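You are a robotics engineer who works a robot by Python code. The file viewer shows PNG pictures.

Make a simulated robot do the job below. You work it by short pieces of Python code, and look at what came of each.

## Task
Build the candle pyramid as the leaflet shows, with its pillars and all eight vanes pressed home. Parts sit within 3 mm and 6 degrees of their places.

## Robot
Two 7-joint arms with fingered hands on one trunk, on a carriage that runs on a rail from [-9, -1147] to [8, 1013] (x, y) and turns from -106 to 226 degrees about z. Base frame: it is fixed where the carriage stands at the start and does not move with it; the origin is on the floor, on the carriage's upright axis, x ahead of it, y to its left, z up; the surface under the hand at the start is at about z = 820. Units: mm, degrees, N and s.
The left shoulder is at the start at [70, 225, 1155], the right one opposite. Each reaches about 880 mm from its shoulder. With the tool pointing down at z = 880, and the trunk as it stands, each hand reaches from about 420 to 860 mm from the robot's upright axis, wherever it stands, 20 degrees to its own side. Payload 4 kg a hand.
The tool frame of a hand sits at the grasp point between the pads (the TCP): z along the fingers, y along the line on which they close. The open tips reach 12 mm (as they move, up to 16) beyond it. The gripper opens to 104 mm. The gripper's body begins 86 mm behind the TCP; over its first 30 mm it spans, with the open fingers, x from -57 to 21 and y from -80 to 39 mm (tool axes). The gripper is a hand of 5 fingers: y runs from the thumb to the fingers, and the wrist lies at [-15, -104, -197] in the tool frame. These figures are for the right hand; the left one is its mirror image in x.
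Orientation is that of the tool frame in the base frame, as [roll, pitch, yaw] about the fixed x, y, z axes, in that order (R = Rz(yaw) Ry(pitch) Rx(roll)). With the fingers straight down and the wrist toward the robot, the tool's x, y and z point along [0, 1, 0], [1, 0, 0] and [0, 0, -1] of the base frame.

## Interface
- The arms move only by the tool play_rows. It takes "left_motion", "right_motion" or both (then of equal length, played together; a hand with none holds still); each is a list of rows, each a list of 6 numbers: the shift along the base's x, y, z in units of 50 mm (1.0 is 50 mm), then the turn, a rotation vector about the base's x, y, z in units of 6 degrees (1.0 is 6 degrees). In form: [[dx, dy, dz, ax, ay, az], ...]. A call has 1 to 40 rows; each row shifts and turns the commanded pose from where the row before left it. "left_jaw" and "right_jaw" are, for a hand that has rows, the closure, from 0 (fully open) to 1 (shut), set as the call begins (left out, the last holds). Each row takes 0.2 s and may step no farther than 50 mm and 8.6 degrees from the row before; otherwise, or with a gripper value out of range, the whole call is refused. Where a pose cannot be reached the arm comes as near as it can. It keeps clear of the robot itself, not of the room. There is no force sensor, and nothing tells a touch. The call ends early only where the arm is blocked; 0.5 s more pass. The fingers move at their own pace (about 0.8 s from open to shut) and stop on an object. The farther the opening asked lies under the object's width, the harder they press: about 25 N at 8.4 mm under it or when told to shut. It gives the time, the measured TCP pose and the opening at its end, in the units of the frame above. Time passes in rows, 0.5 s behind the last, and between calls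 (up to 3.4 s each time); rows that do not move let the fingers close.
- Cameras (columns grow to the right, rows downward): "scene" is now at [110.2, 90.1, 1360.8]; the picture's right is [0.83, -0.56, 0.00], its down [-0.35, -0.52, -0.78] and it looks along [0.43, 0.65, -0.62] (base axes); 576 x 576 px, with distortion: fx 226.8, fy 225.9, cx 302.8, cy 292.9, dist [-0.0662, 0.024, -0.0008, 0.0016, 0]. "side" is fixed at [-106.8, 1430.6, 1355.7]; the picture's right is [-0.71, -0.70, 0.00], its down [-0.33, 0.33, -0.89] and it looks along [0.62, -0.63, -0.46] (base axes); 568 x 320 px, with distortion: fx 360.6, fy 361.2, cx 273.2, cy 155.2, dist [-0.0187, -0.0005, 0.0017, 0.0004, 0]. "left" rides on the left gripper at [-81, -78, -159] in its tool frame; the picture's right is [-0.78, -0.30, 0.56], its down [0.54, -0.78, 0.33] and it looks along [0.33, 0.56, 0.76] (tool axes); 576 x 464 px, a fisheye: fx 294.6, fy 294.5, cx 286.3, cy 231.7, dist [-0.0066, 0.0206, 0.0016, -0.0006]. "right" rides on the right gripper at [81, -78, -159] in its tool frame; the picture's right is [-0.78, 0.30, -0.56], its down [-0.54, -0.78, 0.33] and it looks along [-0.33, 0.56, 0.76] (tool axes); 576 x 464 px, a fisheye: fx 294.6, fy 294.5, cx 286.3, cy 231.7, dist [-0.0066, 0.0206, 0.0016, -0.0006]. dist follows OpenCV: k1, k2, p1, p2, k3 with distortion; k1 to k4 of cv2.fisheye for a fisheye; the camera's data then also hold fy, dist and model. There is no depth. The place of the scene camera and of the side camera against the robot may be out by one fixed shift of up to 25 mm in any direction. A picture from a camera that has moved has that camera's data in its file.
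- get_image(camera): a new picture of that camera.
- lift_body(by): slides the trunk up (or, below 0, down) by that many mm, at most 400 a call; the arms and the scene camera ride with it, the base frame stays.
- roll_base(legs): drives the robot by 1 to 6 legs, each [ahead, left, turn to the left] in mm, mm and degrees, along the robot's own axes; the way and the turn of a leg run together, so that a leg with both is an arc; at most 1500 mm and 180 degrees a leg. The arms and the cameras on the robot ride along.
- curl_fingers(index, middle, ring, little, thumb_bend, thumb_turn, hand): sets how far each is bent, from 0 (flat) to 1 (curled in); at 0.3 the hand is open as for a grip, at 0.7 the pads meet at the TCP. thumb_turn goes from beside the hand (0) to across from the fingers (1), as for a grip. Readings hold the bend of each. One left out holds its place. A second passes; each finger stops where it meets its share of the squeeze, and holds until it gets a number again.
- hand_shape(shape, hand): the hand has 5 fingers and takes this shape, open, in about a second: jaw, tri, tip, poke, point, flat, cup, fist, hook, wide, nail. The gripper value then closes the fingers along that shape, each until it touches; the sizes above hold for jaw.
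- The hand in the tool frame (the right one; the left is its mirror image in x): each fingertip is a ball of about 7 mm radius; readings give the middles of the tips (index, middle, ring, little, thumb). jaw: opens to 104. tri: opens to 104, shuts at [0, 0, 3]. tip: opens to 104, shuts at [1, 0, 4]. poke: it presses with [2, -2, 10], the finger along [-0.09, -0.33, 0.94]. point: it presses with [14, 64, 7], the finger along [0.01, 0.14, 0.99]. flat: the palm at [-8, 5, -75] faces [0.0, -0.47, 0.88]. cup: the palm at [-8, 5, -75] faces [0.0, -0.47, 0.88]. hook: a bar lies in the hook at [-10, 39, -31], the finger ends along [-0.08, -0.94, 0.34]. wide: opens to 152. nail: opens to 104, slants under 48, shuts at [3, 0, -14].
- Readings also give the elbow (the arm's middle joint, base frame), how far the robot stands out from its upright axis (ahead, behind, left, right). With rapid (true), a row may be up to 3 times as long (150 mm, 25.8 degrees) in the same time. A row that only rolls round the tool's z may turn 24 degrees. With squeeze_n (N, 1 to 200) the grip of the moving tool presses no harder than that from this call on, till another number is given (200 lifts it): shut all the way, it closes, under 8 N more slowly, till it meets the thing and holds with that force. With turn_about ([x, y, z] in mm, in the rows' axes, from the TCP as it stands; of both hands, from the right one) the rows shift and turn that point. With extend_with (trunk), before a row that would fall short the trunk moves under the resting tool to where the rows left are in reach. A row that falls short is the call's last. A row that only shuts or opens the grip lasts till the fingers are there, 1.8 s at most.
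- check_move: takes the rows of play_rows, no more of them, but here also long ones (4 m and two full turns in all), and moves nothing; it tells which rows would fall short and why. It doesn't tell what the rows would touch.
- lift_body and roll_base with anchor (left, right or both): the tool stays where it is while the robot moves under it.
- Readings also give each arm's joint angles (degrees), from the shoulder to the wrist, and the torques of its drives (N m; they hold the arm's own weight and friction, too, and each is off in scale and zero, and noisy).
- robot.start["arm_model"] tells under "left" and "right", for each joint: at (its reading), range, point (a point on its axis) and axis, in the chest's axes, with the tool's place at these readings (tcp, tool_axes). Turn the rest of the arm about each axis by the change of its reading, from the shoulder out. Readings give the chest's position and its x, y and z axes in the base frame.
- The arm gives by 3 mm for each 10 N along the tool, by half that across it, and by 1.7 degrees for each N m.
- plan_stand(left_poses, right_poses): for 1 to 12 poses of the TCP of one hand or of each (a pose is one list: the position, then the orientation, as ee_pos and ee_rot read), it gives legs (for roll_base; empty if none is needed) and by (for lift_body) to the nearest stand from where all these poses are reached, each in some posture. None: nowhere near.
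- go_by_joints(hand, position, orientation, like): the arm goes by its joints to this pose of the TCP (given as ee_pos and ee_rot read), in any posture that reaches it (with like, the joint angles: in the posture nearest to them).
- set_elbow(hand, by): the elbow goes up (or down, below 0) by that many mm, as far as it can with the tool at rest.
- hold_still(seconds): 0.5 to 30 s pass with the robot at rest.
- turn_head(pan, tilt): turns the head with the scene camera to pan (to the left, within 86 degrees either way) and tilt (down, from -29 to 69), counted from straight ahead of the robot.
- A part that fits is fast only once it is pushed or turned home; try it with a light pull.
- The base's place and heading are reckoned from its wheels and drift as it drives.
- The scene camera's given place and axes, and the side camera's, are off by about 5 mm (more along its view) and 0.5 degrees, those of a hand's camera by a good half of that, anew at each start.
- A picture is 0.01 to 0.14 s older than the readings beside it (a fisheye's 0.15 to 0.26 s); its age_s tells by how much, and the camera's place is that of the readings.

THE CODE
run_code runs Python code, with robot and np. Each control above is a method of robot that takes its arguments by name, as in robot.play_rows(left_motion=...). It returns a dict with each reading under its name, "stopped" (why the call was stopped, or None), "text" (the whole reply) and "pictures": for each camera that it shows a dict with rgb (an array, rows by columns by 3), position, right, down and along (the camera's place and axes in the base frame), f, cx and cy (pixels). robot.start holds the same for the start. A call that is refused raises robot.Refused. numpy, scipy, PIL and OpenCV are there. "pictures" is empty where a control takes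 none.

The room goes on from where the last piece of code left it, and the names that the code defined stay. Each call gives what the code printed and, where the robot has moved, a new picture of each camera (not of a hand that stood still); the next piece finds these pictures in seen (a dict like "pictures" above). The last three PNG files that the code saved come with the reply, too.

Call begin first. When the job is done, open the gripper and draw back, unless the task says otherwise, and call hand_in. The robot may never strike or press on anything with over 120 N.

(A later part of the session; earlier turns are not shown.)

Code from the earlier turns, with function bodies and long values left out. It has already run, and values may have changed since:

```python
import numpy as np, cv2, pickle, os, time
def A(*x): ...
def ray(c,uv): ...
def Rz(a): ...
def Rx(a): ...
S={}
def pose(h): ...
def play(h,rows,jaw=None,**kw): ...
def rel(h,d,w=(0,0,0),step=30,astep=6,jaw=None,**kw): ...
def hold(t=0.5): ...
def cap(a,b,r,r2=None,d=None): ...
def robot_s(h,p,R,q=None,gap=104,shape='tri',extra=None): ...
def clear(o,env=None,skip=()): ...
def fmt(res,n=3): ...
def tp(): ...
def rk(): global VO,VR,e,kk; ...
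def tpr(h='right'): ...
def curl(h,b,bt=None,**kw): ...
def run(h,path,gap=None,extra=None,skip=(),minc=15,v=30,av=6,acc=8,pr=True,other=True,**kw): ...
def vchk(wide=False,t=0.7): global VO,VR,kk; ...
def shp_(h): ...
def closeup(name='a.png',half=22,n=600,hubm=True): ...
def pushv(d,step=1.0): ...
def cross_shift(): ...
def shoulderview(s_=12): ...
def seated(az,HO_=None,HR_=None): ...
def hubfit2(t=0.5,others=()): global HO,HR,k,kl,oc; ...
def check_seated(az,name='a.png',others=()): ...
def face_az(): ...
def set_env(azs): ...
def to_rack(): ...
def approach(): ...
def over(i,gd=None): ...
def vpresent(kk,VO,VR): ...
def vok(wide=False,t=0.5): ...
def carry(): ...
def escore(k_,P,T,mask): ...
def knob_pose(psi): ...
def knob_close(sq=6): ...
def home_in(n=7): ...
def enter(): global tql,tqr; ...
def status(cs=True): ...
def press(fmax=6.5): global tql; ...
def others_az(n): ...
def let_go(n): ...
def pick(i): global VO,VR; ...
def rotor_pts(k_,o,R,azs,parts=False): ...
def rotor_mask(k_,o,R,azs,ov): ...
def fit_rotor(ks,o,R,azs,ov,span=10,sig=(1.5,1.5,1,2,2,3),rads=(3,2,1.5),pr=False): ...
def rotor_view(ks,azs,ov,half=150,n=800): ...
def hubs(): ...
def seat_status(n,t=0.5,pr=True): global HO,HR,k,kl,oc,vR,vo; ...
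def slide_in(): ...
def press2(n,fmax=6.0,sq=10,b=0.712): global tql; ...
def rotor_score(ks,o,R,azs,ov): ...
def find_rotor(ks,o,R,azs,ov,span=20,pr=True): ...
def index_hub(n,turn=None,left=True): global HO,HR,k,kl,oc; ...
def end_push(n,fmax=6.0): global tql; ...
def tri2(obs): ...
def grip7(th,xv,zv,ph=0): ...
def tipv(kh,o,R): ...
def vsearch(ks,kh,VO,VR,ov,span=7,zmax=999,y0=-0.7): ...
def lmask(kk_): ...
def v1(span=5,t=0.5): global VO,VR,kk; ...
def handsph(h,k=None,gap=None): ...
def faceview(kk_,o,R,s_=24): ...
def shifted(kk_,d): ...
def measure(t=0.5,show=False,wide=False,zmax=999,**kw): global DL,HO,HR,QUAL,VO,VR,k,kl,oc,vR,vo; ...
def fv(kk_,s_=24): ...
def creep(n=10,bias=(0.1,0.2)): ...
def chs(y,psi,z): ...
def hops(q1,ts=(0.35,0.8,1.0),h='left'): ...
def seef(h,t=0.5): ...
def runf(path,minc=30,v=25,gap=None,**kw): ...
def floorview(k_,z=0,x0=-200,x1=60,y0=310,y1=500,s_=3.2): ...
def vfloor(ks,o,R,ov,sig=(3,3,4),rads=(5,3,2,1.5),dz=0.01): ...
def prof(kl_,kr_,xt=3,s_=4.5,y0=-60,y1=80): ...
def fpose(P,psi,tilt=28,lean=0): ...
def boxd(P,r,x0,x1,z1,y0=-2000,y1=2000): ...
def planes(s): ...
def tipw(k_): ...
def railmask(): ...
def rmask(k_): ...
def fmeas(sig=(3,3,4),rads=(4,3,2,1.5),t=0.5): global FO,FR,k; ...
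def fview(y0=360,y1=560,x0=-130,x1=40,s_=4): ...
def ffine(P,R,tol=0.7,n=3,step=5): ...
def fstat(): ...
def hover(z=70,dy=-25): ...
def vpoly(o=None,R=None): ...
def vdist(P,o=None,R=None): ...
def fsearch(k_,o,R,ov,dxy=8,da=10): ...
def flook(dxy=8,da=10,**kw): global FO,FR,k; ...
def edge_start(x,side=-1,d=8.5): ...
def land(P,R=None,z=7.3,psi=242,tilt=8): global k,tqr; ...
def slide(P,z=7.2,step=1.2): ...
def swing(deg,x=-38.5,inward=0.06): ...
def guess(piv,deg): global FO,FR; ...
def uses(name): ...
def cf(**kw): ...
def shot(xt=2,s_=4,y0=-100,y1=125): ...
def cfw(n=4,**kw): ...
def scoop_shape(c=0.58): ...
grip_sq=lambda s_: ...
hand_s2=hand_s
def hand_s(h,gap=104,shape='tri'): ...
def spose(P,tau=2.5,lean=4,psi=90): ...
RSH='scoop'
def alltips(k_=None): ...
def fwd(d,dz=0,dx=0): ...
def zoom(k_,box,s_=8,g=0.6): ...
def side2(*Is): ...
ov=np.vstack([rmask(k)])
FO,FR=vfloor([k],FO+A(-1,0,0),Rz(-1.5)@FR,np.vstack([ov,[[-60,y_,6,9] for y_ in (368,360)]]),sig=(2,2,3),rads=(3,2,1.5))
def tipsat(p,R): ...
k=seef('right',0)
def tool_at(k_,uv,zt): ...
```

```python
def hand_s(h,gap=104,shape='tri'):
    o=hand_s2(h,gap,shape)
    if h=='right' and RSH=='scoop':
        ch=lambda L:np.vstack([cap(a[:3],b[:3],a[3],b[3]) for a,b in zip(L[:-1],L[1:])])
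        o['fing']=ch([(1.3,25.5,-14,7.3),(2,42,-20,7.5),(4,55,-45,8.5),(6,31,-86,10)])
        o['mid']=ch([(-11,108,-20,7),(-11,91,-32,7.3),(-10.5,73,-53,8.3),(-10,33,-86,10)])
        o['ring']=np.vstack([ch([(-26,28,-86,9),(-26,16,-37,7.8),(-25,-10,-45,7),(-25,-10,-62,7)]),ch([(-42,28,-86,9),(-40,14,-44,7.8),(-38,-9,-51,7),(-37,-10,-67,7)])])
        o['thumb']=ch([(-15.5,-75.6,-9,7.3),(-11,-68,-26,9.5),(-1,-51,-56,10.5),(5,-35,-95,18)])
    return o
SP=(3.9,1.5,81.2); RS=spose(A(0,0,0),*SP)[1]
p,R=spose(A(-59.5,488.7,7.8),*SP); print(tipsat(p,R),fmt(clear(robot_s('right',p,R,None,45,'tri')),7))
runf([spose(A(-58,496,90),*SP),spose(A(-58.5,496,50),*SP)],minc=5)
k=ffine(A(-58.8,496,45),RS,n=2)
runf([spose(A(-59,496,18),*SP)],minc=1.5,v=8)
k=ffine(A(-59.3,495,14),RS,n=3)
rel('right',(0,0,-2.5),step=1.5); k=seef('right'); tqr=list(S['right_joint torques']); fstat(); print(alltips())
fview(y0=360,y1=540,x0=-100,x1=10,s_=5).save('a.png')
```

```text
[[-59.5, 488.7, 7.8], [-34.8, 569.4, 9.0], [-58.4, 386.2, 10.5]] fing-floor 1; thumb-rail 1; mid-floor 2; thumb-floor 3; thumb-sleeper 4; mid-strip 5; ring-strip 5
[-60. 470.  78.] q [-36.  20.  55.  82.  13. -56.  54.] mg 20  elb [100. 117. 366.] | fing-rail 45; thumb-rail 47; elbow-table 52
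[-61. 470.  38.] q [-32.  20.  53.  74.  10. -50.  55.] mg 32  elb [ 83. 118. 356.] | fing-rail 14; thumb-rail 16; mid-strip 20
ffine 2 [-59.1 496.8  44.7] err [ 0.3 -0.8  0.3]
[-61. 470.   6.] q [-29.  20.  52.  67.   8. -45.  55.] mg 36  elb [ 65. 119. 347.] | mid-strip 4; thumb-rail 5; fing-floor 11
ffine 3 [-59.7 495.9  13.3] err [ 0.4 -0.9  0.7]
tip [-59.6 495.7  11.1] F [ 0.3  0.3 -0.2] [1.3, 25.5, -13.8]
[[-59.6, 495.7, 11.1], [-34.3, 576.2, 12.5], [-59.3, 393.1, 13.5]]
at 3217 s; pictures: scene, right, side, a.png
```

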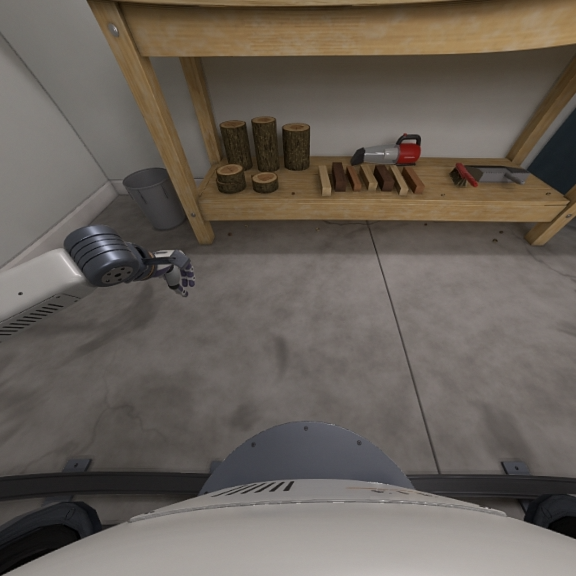

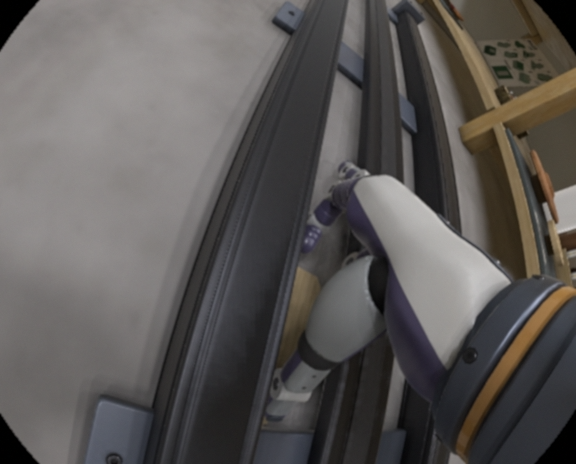

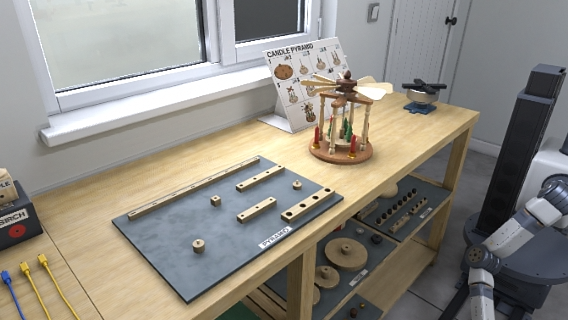

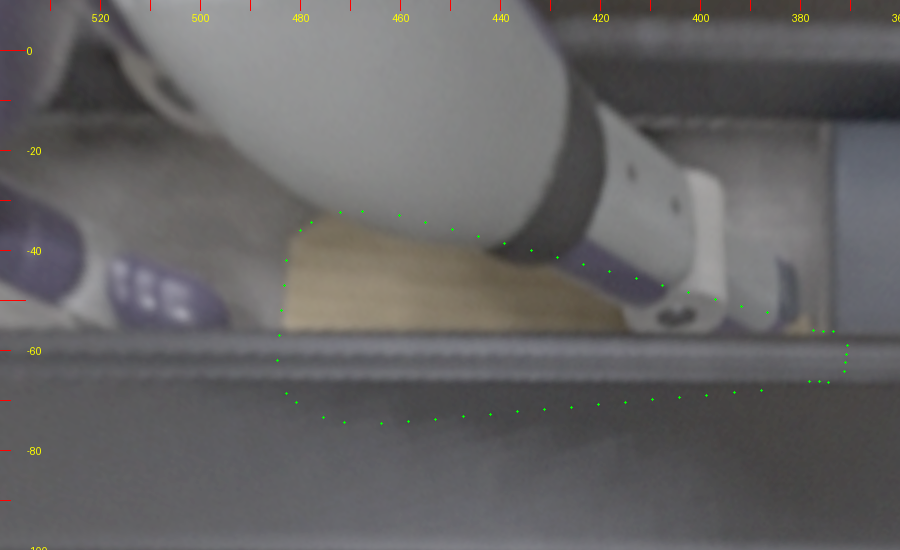

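```python
def st():
    t_,F_=fstat(); print('    ',alltips(),S['right_fingertips'][1],S['right_fingertips'][4]); return t_,F_
for i in range(7):
    rel('right',(0,0,-0.7),step=1); t_,F_=st()
    if F_[2]<-2.0 or t_[2]<6.5: break
for i in range(5):
    d=min(2.5,t_[1]-487.6)
    if d<0.5: break
    rel('right',(0,-d,0),step=1); t_,F_=st()
k=seef('right',0.5); fview(y0=360,y1=540,x0=-100,x1=10,s_=5).save('a.png')
```

```text
tip [-59.3 496.3   9.5] F [0.1 0.3 0. ] [1.3, 25.5, -13.8]
     [[-59.3, 496.3, 9.5], [-33.9, 576.8, 10.8], [-59.1, 393.8, 11.9]] [-10.8, 108.8, -20.4] [-15.5, -75.6, -9.2]
tip [-58.8 496.6   9.6] F [ 0.3  0.4 -0.7] [1.3, 25.5, -13.8]
     [[-58.8, 496.6, 9.6], [-33.4, 577.2, 11.0], [-58.5, 394.1, 12.0]] [-10.8, 108.8, -20.4] [-15.5, -75.6, -9.2]
tip [-59.4 496.1   8.5] F [ 0.   0.5 -0.1] [1.3, 25.5, -13.8]
     [[-59.4, 496.1, 8.5], [-34.2, 576.6, 9.8], [-59.1, 393.5, 11.1]] [-10.8, 108.8, -20.4] [-15.5, -75.6, -9.2]
tip [-59.4 496.1   8.6] F [ 0.1  0.1 -0.2] [1.3, 25.5, -13.8]
     [[-59.4, 496.1, 8.6], [-34.1, 576.6, 9.8], [-59.0, 393.5, 11.1]] [-10.8, 108.8, -20.4] [-15.5, -75.6, -9.2]
tip [-59.2 496.1   7.9] F [-0.1 -0.7  0.5] [1.3, 25.5, -13.8]
     [[-59.2, 496.1, 7.9], [-34.0, 576.7, 9.0], [-63.9, 392.6, 9.2]] [-10.8, 108.8, -20.4] [-10.4, -77.3, -7.7]
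tip [-59.  496.5   7.1] F [-0.3  0.8 -1.6] [1.3, 25.5, -13.8]
     [[-59.0, 496.5, 7.1], [-33.9, 577.1, 7.9], [-65.5, 394.7, 9.0]] [-10.8, 108.8, -20.4] [-8.4, -75.9, -8.2]
tip [-59.5 495.9   8.2] F [-0.2  4.4 -7.1] [1.3, 25.5, -13.8]
     [[-59.5, 495.9, 8.2], [-34.3, 576.5, 8.6], [-66.2, 396.1, 9.3]] [-10.8, 108.8, -20.4] [-7.9, -73.9, -6.9]
tip [-59.8 495.    8. ] F [-0.5  0.2 -4. ] [1.3, 25.5, -13.8]
     [[-59.8, 495.0, 8.0], [-34.7, 575.6, 9.0], [-66.9, 392.4, 10.6]] [-10.8, 108.8, -20.4] [-7.9, -76.8, -8.9]
tip [-59.1 492.1   8. ] F [-0.1  0.5 -5.5] [1.3, 25.5, -13.8]
     [[-59.1, 492.1, 8.0], [-33.9, 572.7, 8.8], [-67.0, 390.0, 10.1]] [-10.8, 108.8, -20.4] [-7.2, -76.4, -8.3]
tip [-58.2 491.    7.7] F [-0.1 -0.5 -3.6] [0.5, 27.0, -14.0]
     [[-58.2, 491.0, 7.7], [-34.0, 570.2, 8.6], [-66.5, 386.5, 9.4]] [-10.8, 108.8, -20.4] [-8.0, -77.3, -8.3]
tip [-58.4 488.3   7. ] F [-0.1 -1.5 -2.8] [0.5, 27.0, -14.0]
     [[-58.4, 488.3, 7.0], [-34.1, 567.5, 7.9], [-68.1, 382.9, 10.0]] [-10.8, 108.8, -20.4] [-6.8, -78.5, -9.6]
tip [-58.4 488.2   7. ] F [ 0.  -1.3 -2.9] [0.5, 27.0, -14.0]
     [[-58.4, 488.2, 7.0], [-34.1, 567.4, 7.9], [-68.0, 382.9, 10.0]] [-10.8, 108.8, -20.4] [-6.8, -78.5, -9.6]
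at 3233 s; pictures: scene, right, side, a.png
```

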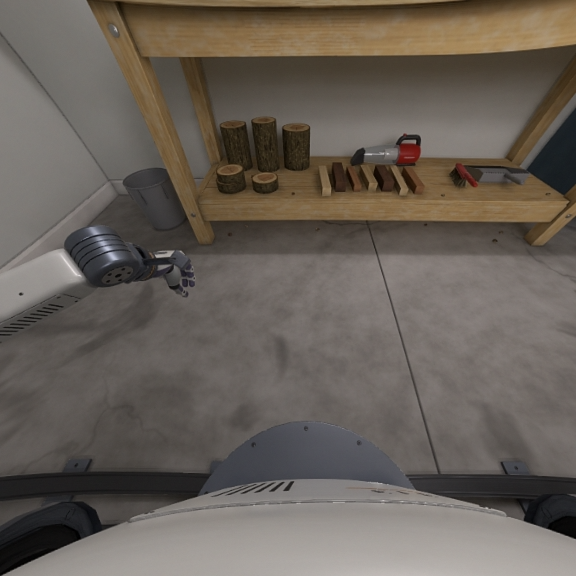

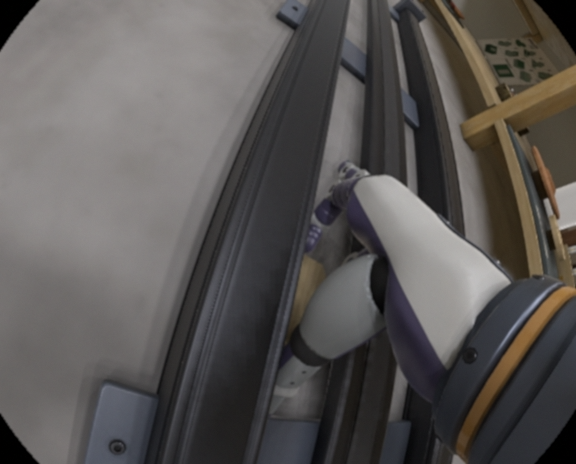

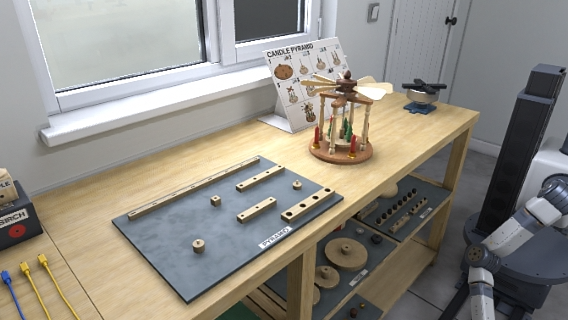

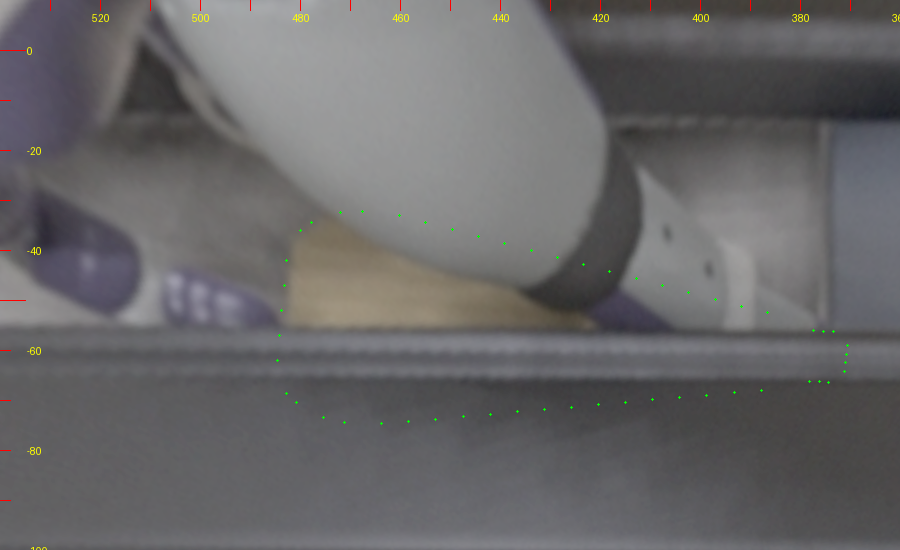

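```python
def topview():
    global k,FO,FR
    rel('right',(0,2,4),step=1.5); rel('right',(2,4,70),step=8)
    runf([spose(A(30,500,85),*SP)],minc=15,pr=False)
    k=seef('right',0.5); ov=np.vstack([rmask(k),[[-60,y_,6,9] for y_ in (368,360)]])
    FO,FR=fsearch(k,FO,FR,None,10,10)
    FO,FR=vfloor([k],FO,FR,ov,sig=(2,2,3),rads=(3,2,1.5))
    print('vane end',np.round(FO,1),'tip',np.round(FO+FR[:,2]*113.2,1),'dir %.1f'%np.degrees(np.arctan2(-FR[1,2],-FR[0,2])),S['right_fingertips'])
    return fview(y0=340,y1=520,x0=-110,x1=0,s_=5)
topview().save('a.png')
```

```text
search 11576.0 11713 -1.0 -1.0 -2.0
fit [ 0.48 -0.16  0.97 -0.  ] sd [0.14 0.19 0.2  0.01] n 45 med 0.13
vane end [-52.5 481.4   1.7] tip [-62.2 368.7   1.7] dir 85.1 [[0.5, 27.0, -14.0], [-10.8, 108.8, -20.4], [-25.6, -8.3, -62.2], [-36.2, -10.1, -67.0], [-16.1, -73.6, -7.1]]
at 3238 s; pictures: scene, right, side, a.png
```

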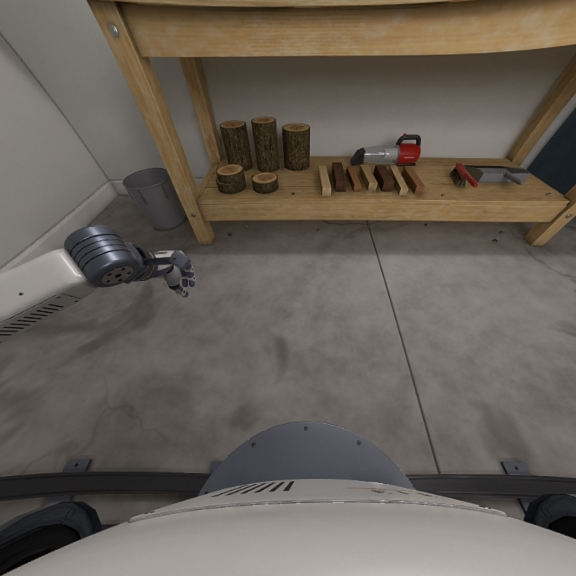

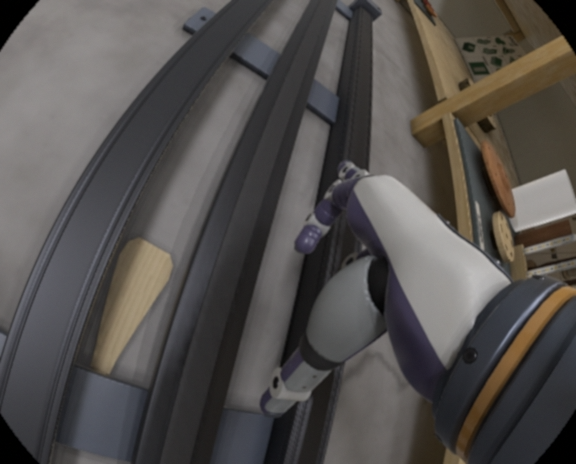

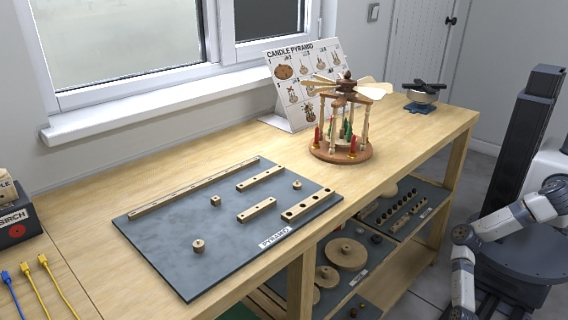

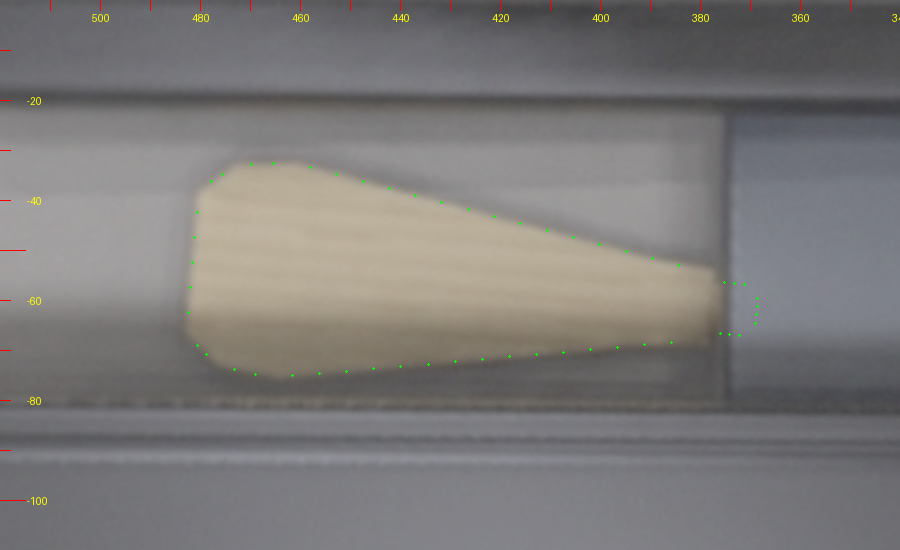

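```python
cfw(thumb_bend=0.0,middle=0.0); grip_sq(4); hold(0.5); print(S['right_fingertips'])
NT=A(S['right_fingertips'][0])
for psi in (81,82,83):
    p,R=spose(A(-59.5,487,7.8),4.2,1.5,psi); print(psi,tipsat(p,R))
```

```text
{'thumb_bend': 0.0, 'middle': 0.0} [[0.5, 27.0, -14.0], [-10.8, 108.8, -20.4], [-25.6, -8.3, -62.2], [-36.2, -10.1, -67.0], [-16.1, -73.6, -7.1]] [0.65, 0.0, 0.99, 1.0, 0.04, 1.0]
  -> [[0.5, 27.0, -14.0], [-10.8, 108.8, -20.4], [-25.6, -8.3, -62.2], [-36.2, -10.1, -67.0], [-16.1, -73.6, -7.1]] [0.65, 0.0, 0.99, 1.0, 0.04, 1.0]
[[0.5, 27.0, -14.0], [-10.8, 108.8, -20.4], [-25.6, -8.3, -62.2], [-36.2, -10.1, -67.0], [-16.1, -73.6, -7.1]]
81 [[-59.5, 487.0, 7.8], [-35.5, 566.3, 8.5], [-58.9, 384.8, 8.7]]
82 [[-59.5, 487.0, 7.8], [-36.9, 566.7, 8.5], [-57.1, 384.8, 8.7]]
83 [[-59.5, 487.0, 7.8], [-38.3, 567.1, 8.5], [-55.3, 384.9, 8.7]]
at 3240 s; pictures: scene, side
```

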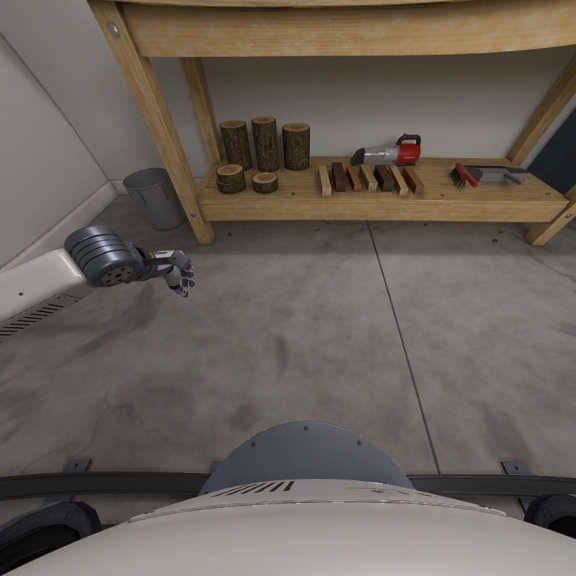

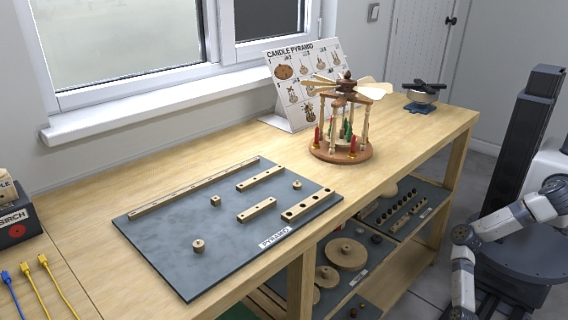

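```python
grip_sq(25); cfw(thumb_bend=0.3); cfw(thumb_bend=0.0); grip_sq(4); hold(0.5); print(S['right_fingertips'])
NT=A(S['right_fingertips'][0])
for psi in (80,81,82):
    p,R=spose(A(-59.5,487,7.8),4.0,1.5,psi); print(psi,tipsat(p,R))
```

```text
{'thumb_bend': 0.3} [[0.5, 27.0, -14.0], [-10.8, 108.8, -20.4], [-25.6, -8.3, -62.2], [-36.2, -10.1, -67.0], [-14.2, -57.3, 0.0]] [0.65, 0.0, 0.99, 1.0, 0.3, 1.0]
  -> [[0.5, 27.0, -14.0], [-10.8, 108.8, -20.4], [-25.6, -8.3, -62.2], [-36.2, -10.1, -67.0], [-14.2, -57.3, 0.0]] [0.65, 0.0, 0.99, 1.0, 0.3, 1.0]
{'thumb_bend': 0.0} [[0.5, 27.0, -14.0], [-10.8, 108.8, -20.4], [-25.6, -8.3, -62.2], [-36.2, -10.1, -67.0], [-15.8, -74.3, -9.1]] [0.65, 0.0, 0.99, 1.0, 0.0, 1.0]
  -> [[0.5, 27.0, -14.0], [-10.8, 108.8, -20.4], [-25.6, -8.3, -62.2], [-36.2, -10.1, -67.0], [-15.8, -74.3, -9.1]] [0.65, 0.0, 0.99, 1.0, 0.0, 1.0]
[[0.5, 27.0, -14.0], [-10.8, 108.8, -20.4], [-25.6, -8.3, -62.2], [-36.2, -10.1, -67.0], [-20.6, -75.6, -9.9]]
80 [[-59.5, 487.0, 7.8], [-34.1, 565.8, 8.8], [-56.6, 382.3, 11.4]]
81 [[-59.5, 487.0, 7.8], [-35.5, 566.3, 8.8], [-54.8, 382.3, 11.4]]
82 [[-59.5, 487.0, 7.8], [-36.9, 566.7, 8.8], [-53.0, 382.4, 11.4]]
at 3245 s; pictures: scene, side
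```

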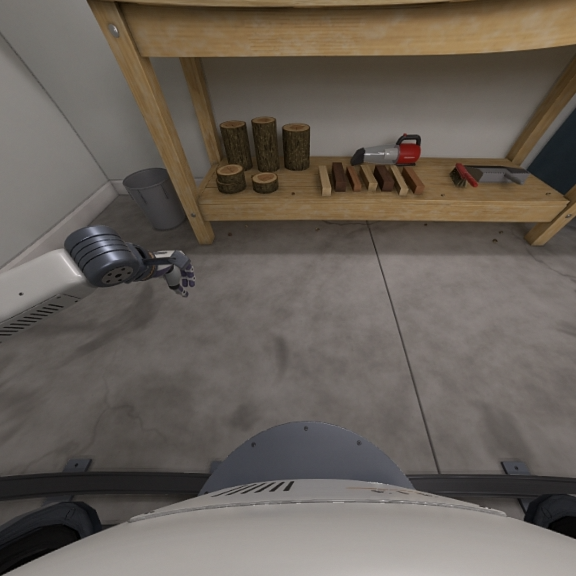

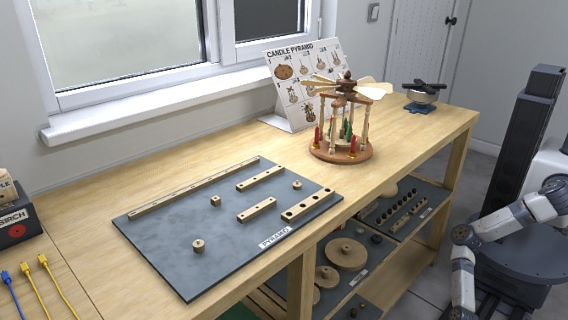

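```python
SP=(3.9,1.5,79.7); RS=spose(A(0,0,0),*SP)[1]
runf([spose(A(-58,494,90),*SP),spose(A(-58.5,494,50),*SP)],minc=5,pr=False)
k=ffine(A(-58.8,494,45),RS,n=2)
runf([spose(A(-59,494,18),*SP)],minc=0.5,v=8)
k=ffine(A(-59.3,493,14),RS,n=3)
rel('right',(0,0,-3.5),step=1.5); k=seef('right'); tqr=list(S['right_joint torques']); st()
for i in range(7):
    rel('right',(0,0,-0.7),step=1); t_,F_=st()
    if F_[2]<-1.8 or t_[2]<6.5: break
k=seef('right',0.5); fview(y0=360,y1=540,x0=-100,x1=10,s_=5).save('a.png')
```

```text
ffine 2 [-59.7 493.9  44.3] err [0.9 0.1 0.7]
[-63. 466.   6.] q [-29.  20.  51.  68.   7. -46.  57.] mg 36  elb [ 65. 118. 346.] | thumb-rail 2; mid-strip 3; thumb-sleeper 10
ffine 3 [-59.8 493.1  14. ] err [ 0.5 -0.1  0. ]
tip [-59.2 493.3  10.5] F [-0.1  0.3 -0.3] [0.5, 27.0, -14.0]
     [[-59.2, 493.3, 10.5], [-33.1, 571.9, 11.5], [-60.9, 390.2, 12.2]] [-10.8, 108.8, -20.4] [-16.9, -74.5, -8.3]
tip [-59.2 494.2   9.5] F [-0.1 -0.1 -0.2] [0.5, 27.0, -14.0]
     [[-59.2, 494.2, 9.5], [-33.0, 572.8, 10.7], [-60.8, 389.5, 13.3]] [-10.8, 108.8, -20.4] [-17.3, -76.2, -10.4]
tip [-58.7 493.5   9. ] F [-0.   0.2  0.1] [0.5, 27.0, -14.0]
     [[-58.7, 493.5, 9.0], [-32.6, 572.1, 10.2], [-58.1, 389.6, 11.4]] [-10.8, 108.8, -20.4] [-19.2, -75.0, -8.9]
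tip [-58.7 493.5   9. ] F [-0.2 -0.1  0.1] [0.5, 27.0, -14.0]
     [[-58.7, 493.5, 9.0], [-32.6, 572.1, 10.2], [-59.1, 390.3, 11.0]] [-10.8, 108.8, -20.4] [-18.1, -74.4, -8.6]
tip [-58.1 493.1   7.6] F [-0.2  0.2 -0.8] [0.5, 27.0, -14.0]
     [[-58.1, 493.1, 7.6], [-31.9, 571.7, 8.7], [-57.1, 387.6, 11.0]] [-10.8, 108.8, -20.4] [-19.9, -76.5, -9.7]
tip [-58.1 493.5   7.4] F [-0.5  1.6 -2.8] [0.5, 27.0, -14.0]
     [[-58.1, 493.5, 7.4], [-31.9, 572.1, 8.4], [-58.8, 391.1, 10.5]] [-10.8, 108.8, -20.4] [-17.9, -73.7, -9.5]
at 3263 s; pictures: scene, right, side, a.png
```

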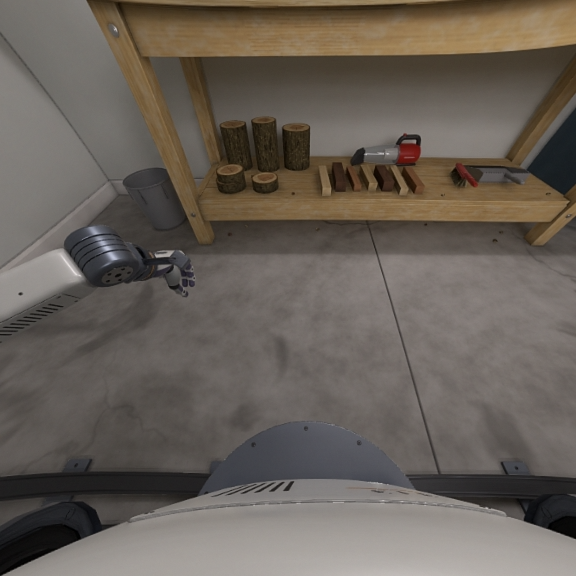

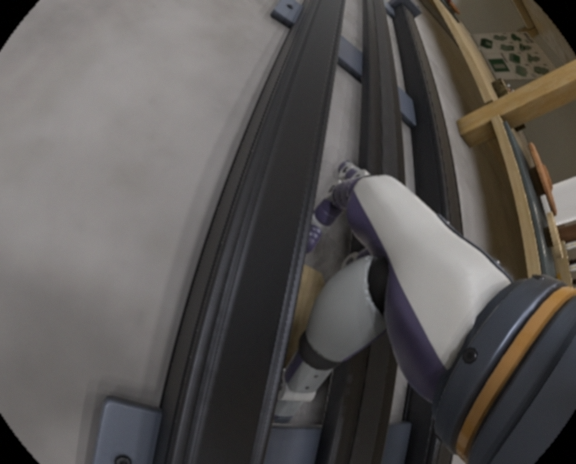

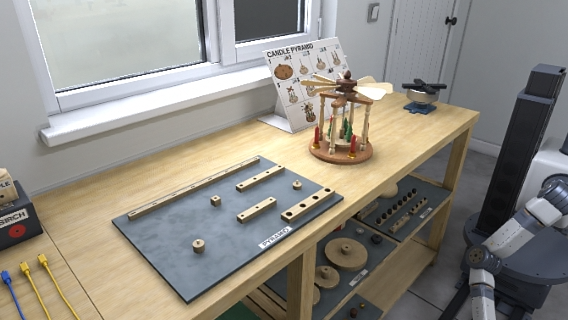

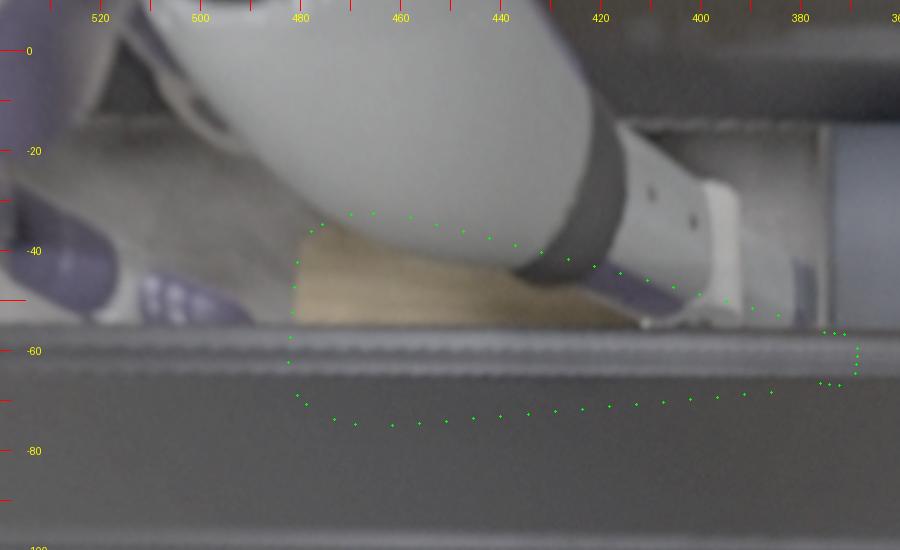

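```python
for i in range(5):
    d=min(2.5,t_[1]-485.8)
    if d<0.5: break
    rel('right',(-0.3,-d,0),step=1); t_,F_=st()
cf(thumb_bend=0.16); st(); hold(0.5); st(); hold(0.5); st()
k=seef('right',0.5); fview(y0=360,y1=540,x0=-100,x1=10,s_=5).save('a.png')
```

```text
tip [-60.  492.3   7.2] F [-0.4  1.2 -4.1] [0.5, 27.0, -14.0]
     [[-60.0, 492.3, 7.2], [-33.8, 570.9, 8.3], [-60.9, 388.3, 10.6]] [-10.8, 108.8, -20.4] [-17.7, -75.3, -9.9]
tip [-60.6 488.1   7.7] F [-0.6  1.5 -2.9] [1.2, 25.7, -14.3]
     [[-60.6, 488.1, 7.7], [-33.6, 567.8, 8.5], [-61.3, 385.1, 9.5]] [-10.8, 108.8, -20.4] [-17.0, -75.6, -8.6]
tip [-61. 487.   7.] F [-0.5 -1.1 -1.8] [1.5, 26.9, -13.9]
     [[-61.0, 487.0, 7.0], [-33.8, 565.5, 8.5], [-55.9, 382.9, 11.3]] [-10.8, 108.8, -20.4] [-22.7, -74.6, -10.7]
tip [-61.3 484.6   7.3] F [ 0.   1.3 -3.2] [1.5, 26.9, -13.9]
     [[-61.3, 484.6, 7.3], [-34.1, 563.0, 8.3], [-59.2, 382.7, 8.3]] [-10.8, 108.8, -20.4] [-19.4, -72.6, -7.2]
{'thumb_bend': 0.16} [[1.5, 26.9, -13.9], [-10.8, 108.8, -20.4], [-25.6, -8.3, -62.2], [-36.2, -10.1, -67.0], [-18.2, -71.6, -6.3]] [0.65, 0.0, 0.99, 1.0, 0.15, 1.0]
tip [-61.4 485.7   7.8] F [-0.3  3.  -6.9] [1.5, 26.9, -13.9]
     [[-61.4, 485.7, 7.8], [-34.2, 564.3, 8.4], [-59.4, 385.7, 9.5]] [-10.8, 108.8, -20.4] [-18.8, -70.9, -7.5]
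tip [-61.5 486.1   7.7] F [ 0.4  1.9 -5.5] [1.5, 26.9, -13.9]
     [[-61.5, 486.1, 7.7], [-34.3, 564.6, 8.5], [-58.5, 386.3, 9.4]] [-10.8, 108.8, -20.4] [-19.9, -70.4, -7.7]
tip [-61.5 486.1   7.8] F [ 0.5  1.2 -4.3] [1.5, 26.9, -13.9]
     [[-61.5, 486.1, 7.8], [-34.3, 564.6, 8.5], [-58.5, 386.3, 9.4]] [-10.8, 108.8, -20.4] [-19.9, -70.4, -7.7]
at 3273 s; pictures: scene, right, side, a.png
```

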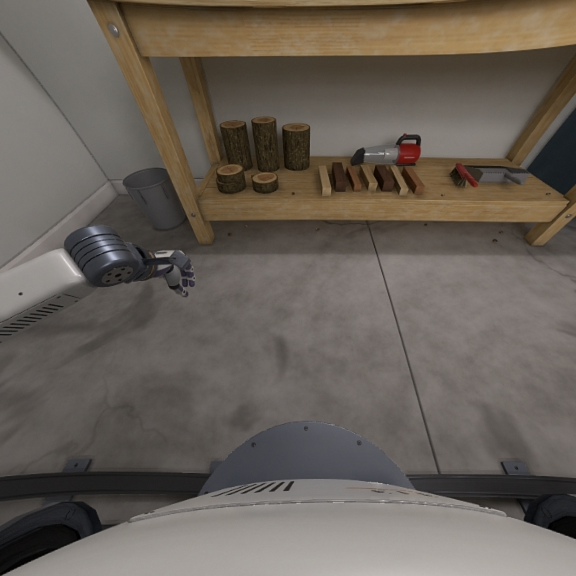

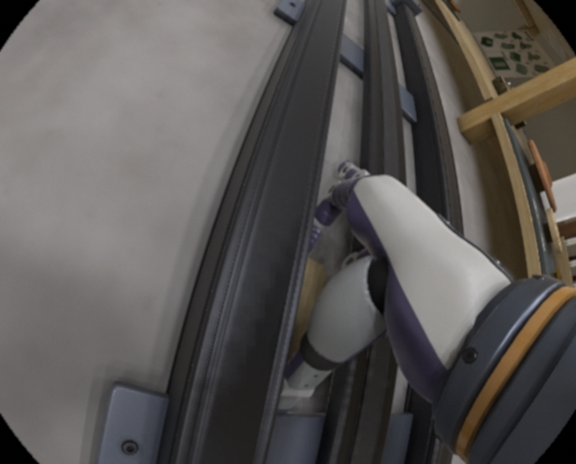

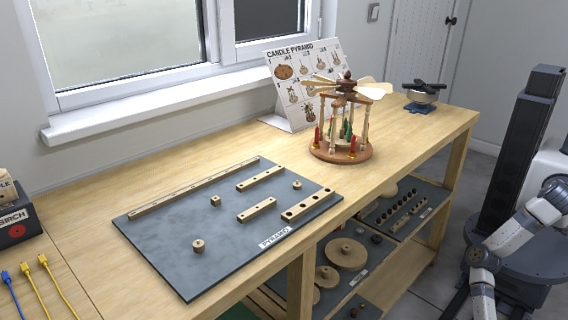

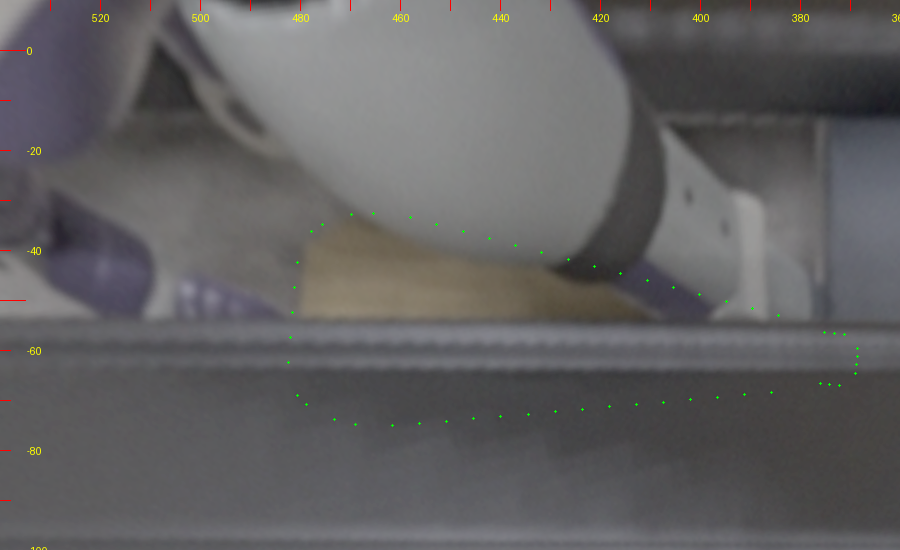

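```python
cf(thumb_bend=0.24); st()
for i in range(4):
    rel('right',(0,-1.0,-0.1),step=1); t_,F_=st()
k=seef('right',0.5); fview(y0=360,y1=540,x0=-100,x1=10,s_=5).save('a.png')
```

```text
{'thumb_bend': 0.24} [[1.1, 26.5, -13.0], [-10.8, 108.8, -20.4], [-25.6, -8.3, -62.2], [-36.2, -10.1, -67.0], [-18.6, -69.6, -6.2]] [0.64, 0.0, 0.99, 1.0, 0.18, 1.0]
tip [-61.2 486.5   7.9] F [ 0.2  2.  -5.6] [1.4, 27.4, -14.1]
     [[-61.2, 486.5, 7.9], [-34.3, 564.5, 8.4], [-59.6, 385.2, 9.0]] [-10.8, 108.8, -20.4] [-18.8, -71.6, -7.1]
tip [-61.5 486.    7.9] F [-0.3  0.8 -5.1] [1.4, 27.4, -14.1]
     [[-61.5, 486.0, 7.9], [-34.6, 564.0, 8.4], [-59.9, 384.7, 9.0]] [-10.8, 108.8, -20.4] [-18.8, -71.6, -7.1]
tip [-60.7 485.1   6.8] F [ 0.4 -0.6 -5.2] [0.9, 27.8, -12.5]
     [[-60.7, 485.1, 6.8], [-34.3, 563.0, 8.9], [-58.2, 385.2, 9.0]] [-10.8, 108.8, -20.4] [-19.9, -69.8, -6.8]
tip [-61.4 484.1   7. ] F [ 0.3 -1.5 -4.6] [0.9, 27.8, -12.5]
     [[-61.4, 484.1, 7.0], [-35.1, 562.0, 9.2], [-59.9, 383.9, 7.9]] [-10.8, 108.8, -20.4] [-18.9, -70.2, -5.5]
tip [-60.9 483.3   7.2] F [ 0.2 -0.2 -7.5] [0.9, 27.8, -12.5]
     [[-60.9, 483.3, 7.2], [-34.4, 561.1, 9.3], [-59.5, 383.1, 8.2]] [-10.8, 108.8, -20.4] [-18.9, -70.2, -5.5]
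at 3279 s; pictures: scene, side, a.png
```

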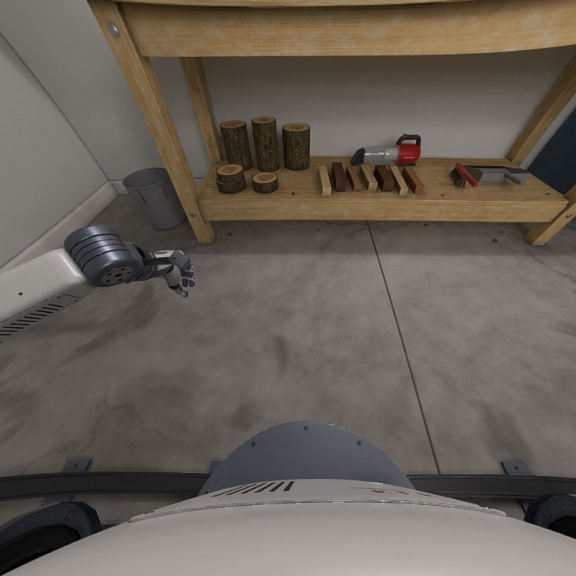

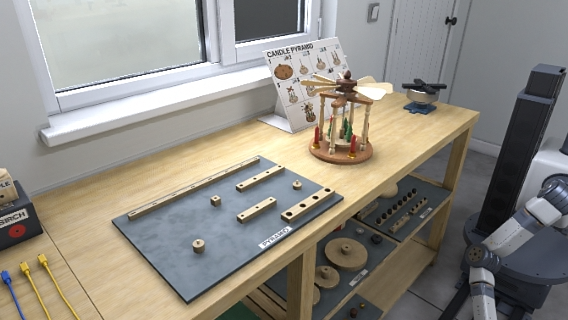

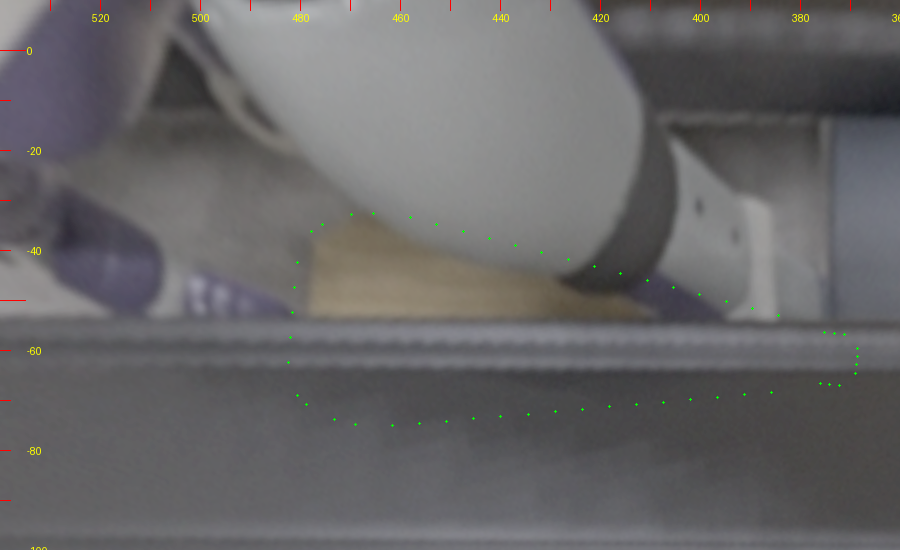

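```python
PV=A(-62,366,0)
def pitchup(a,bias=(0,0,0),astep=0.6,pv=None):
    pv=PV if pv is None else pv
    p,R=pose('right'); n=max(1,int(np.ceil(abs(a)/astep))); rows=[]; q=p.copy()
    for i in range(1,n+1):
        q2=pv+Rx(a*i/n)@(p-pv)+A(bias)*i/n; rows.append(list((q2-q)/50)+[a/n/6,0,0]); q=q2
    play('right',[[float(x) for x in r_] for r_ in rows],None)
    return st()
k0_=k
pitchup(4,bias=(0,-0.5,-0.3))
k=seef('right',0.5); side2(zoom(k0_,(270,190,370,330),5),zoom(k,(270,190,370,330),5),fview(y0=360,y1=540,x0=-100,x1=10,s_=4)).save('a.png')
```

```text
tip [-61.3 478.8  15.6] F [ 0.2 -0.4 -3.8] [0.4, 25.9, -13.6]
     [[-61.3, 478.8, 15.6], [-35.4, 558.4, 21.7], [-60.2, 381.6, 9.0]] [-10.8, 108.8, -20.4] [-18.2, -69.5, -5.9]
at 3282 s; pictures: scene, right, side, a.png
```

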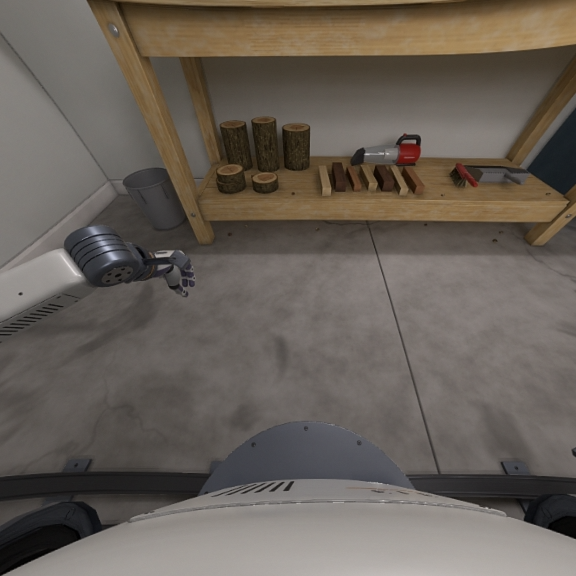

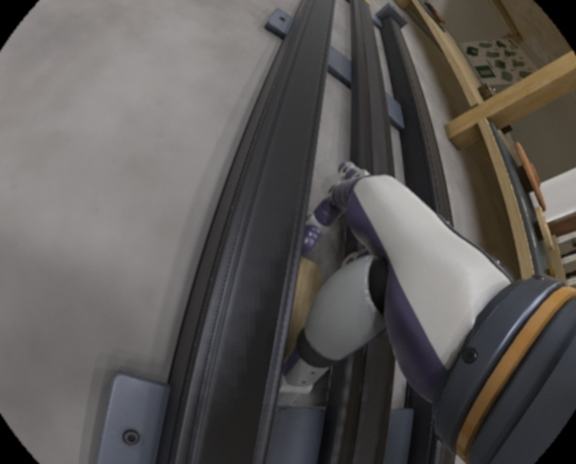

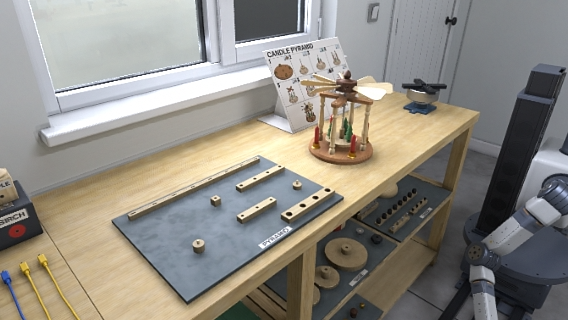

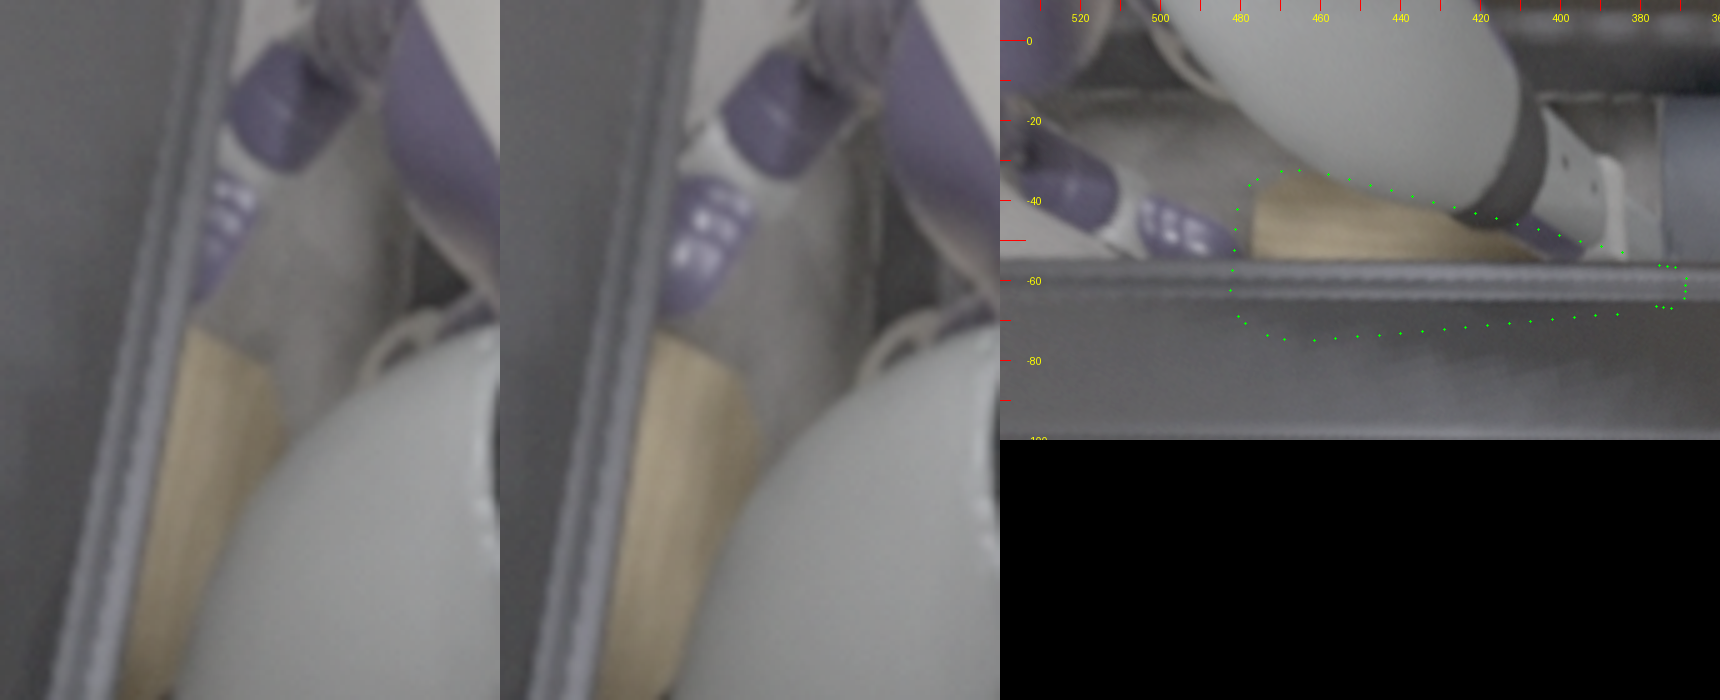

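```python
k0_=k
pitchup(5,bias=(0,0,-0.2))
k=seef('right',0.5); side2(zoom(k0_,(260,190,370,330),5),zoom(k,(260,190,370,330),5),fview(y0=360,y1=540,x0=-100,x1=10,s_=4)).save('a.png')
```

```text
tip [-60.9 477.4  23.8] F [ 0.1 -3.4 -0.8] [0.4, 25.9, -13.6]
     [[-60.9, 477.4, 23.8], [-34.8, 556.1, 36.8], [-60.1, 381.1, 8.8]] [-10.8, 108.8, -20.4] [-18.2, -69.5, -5.9]
at 3285 s; pictures: scene, right, side, a.png
```

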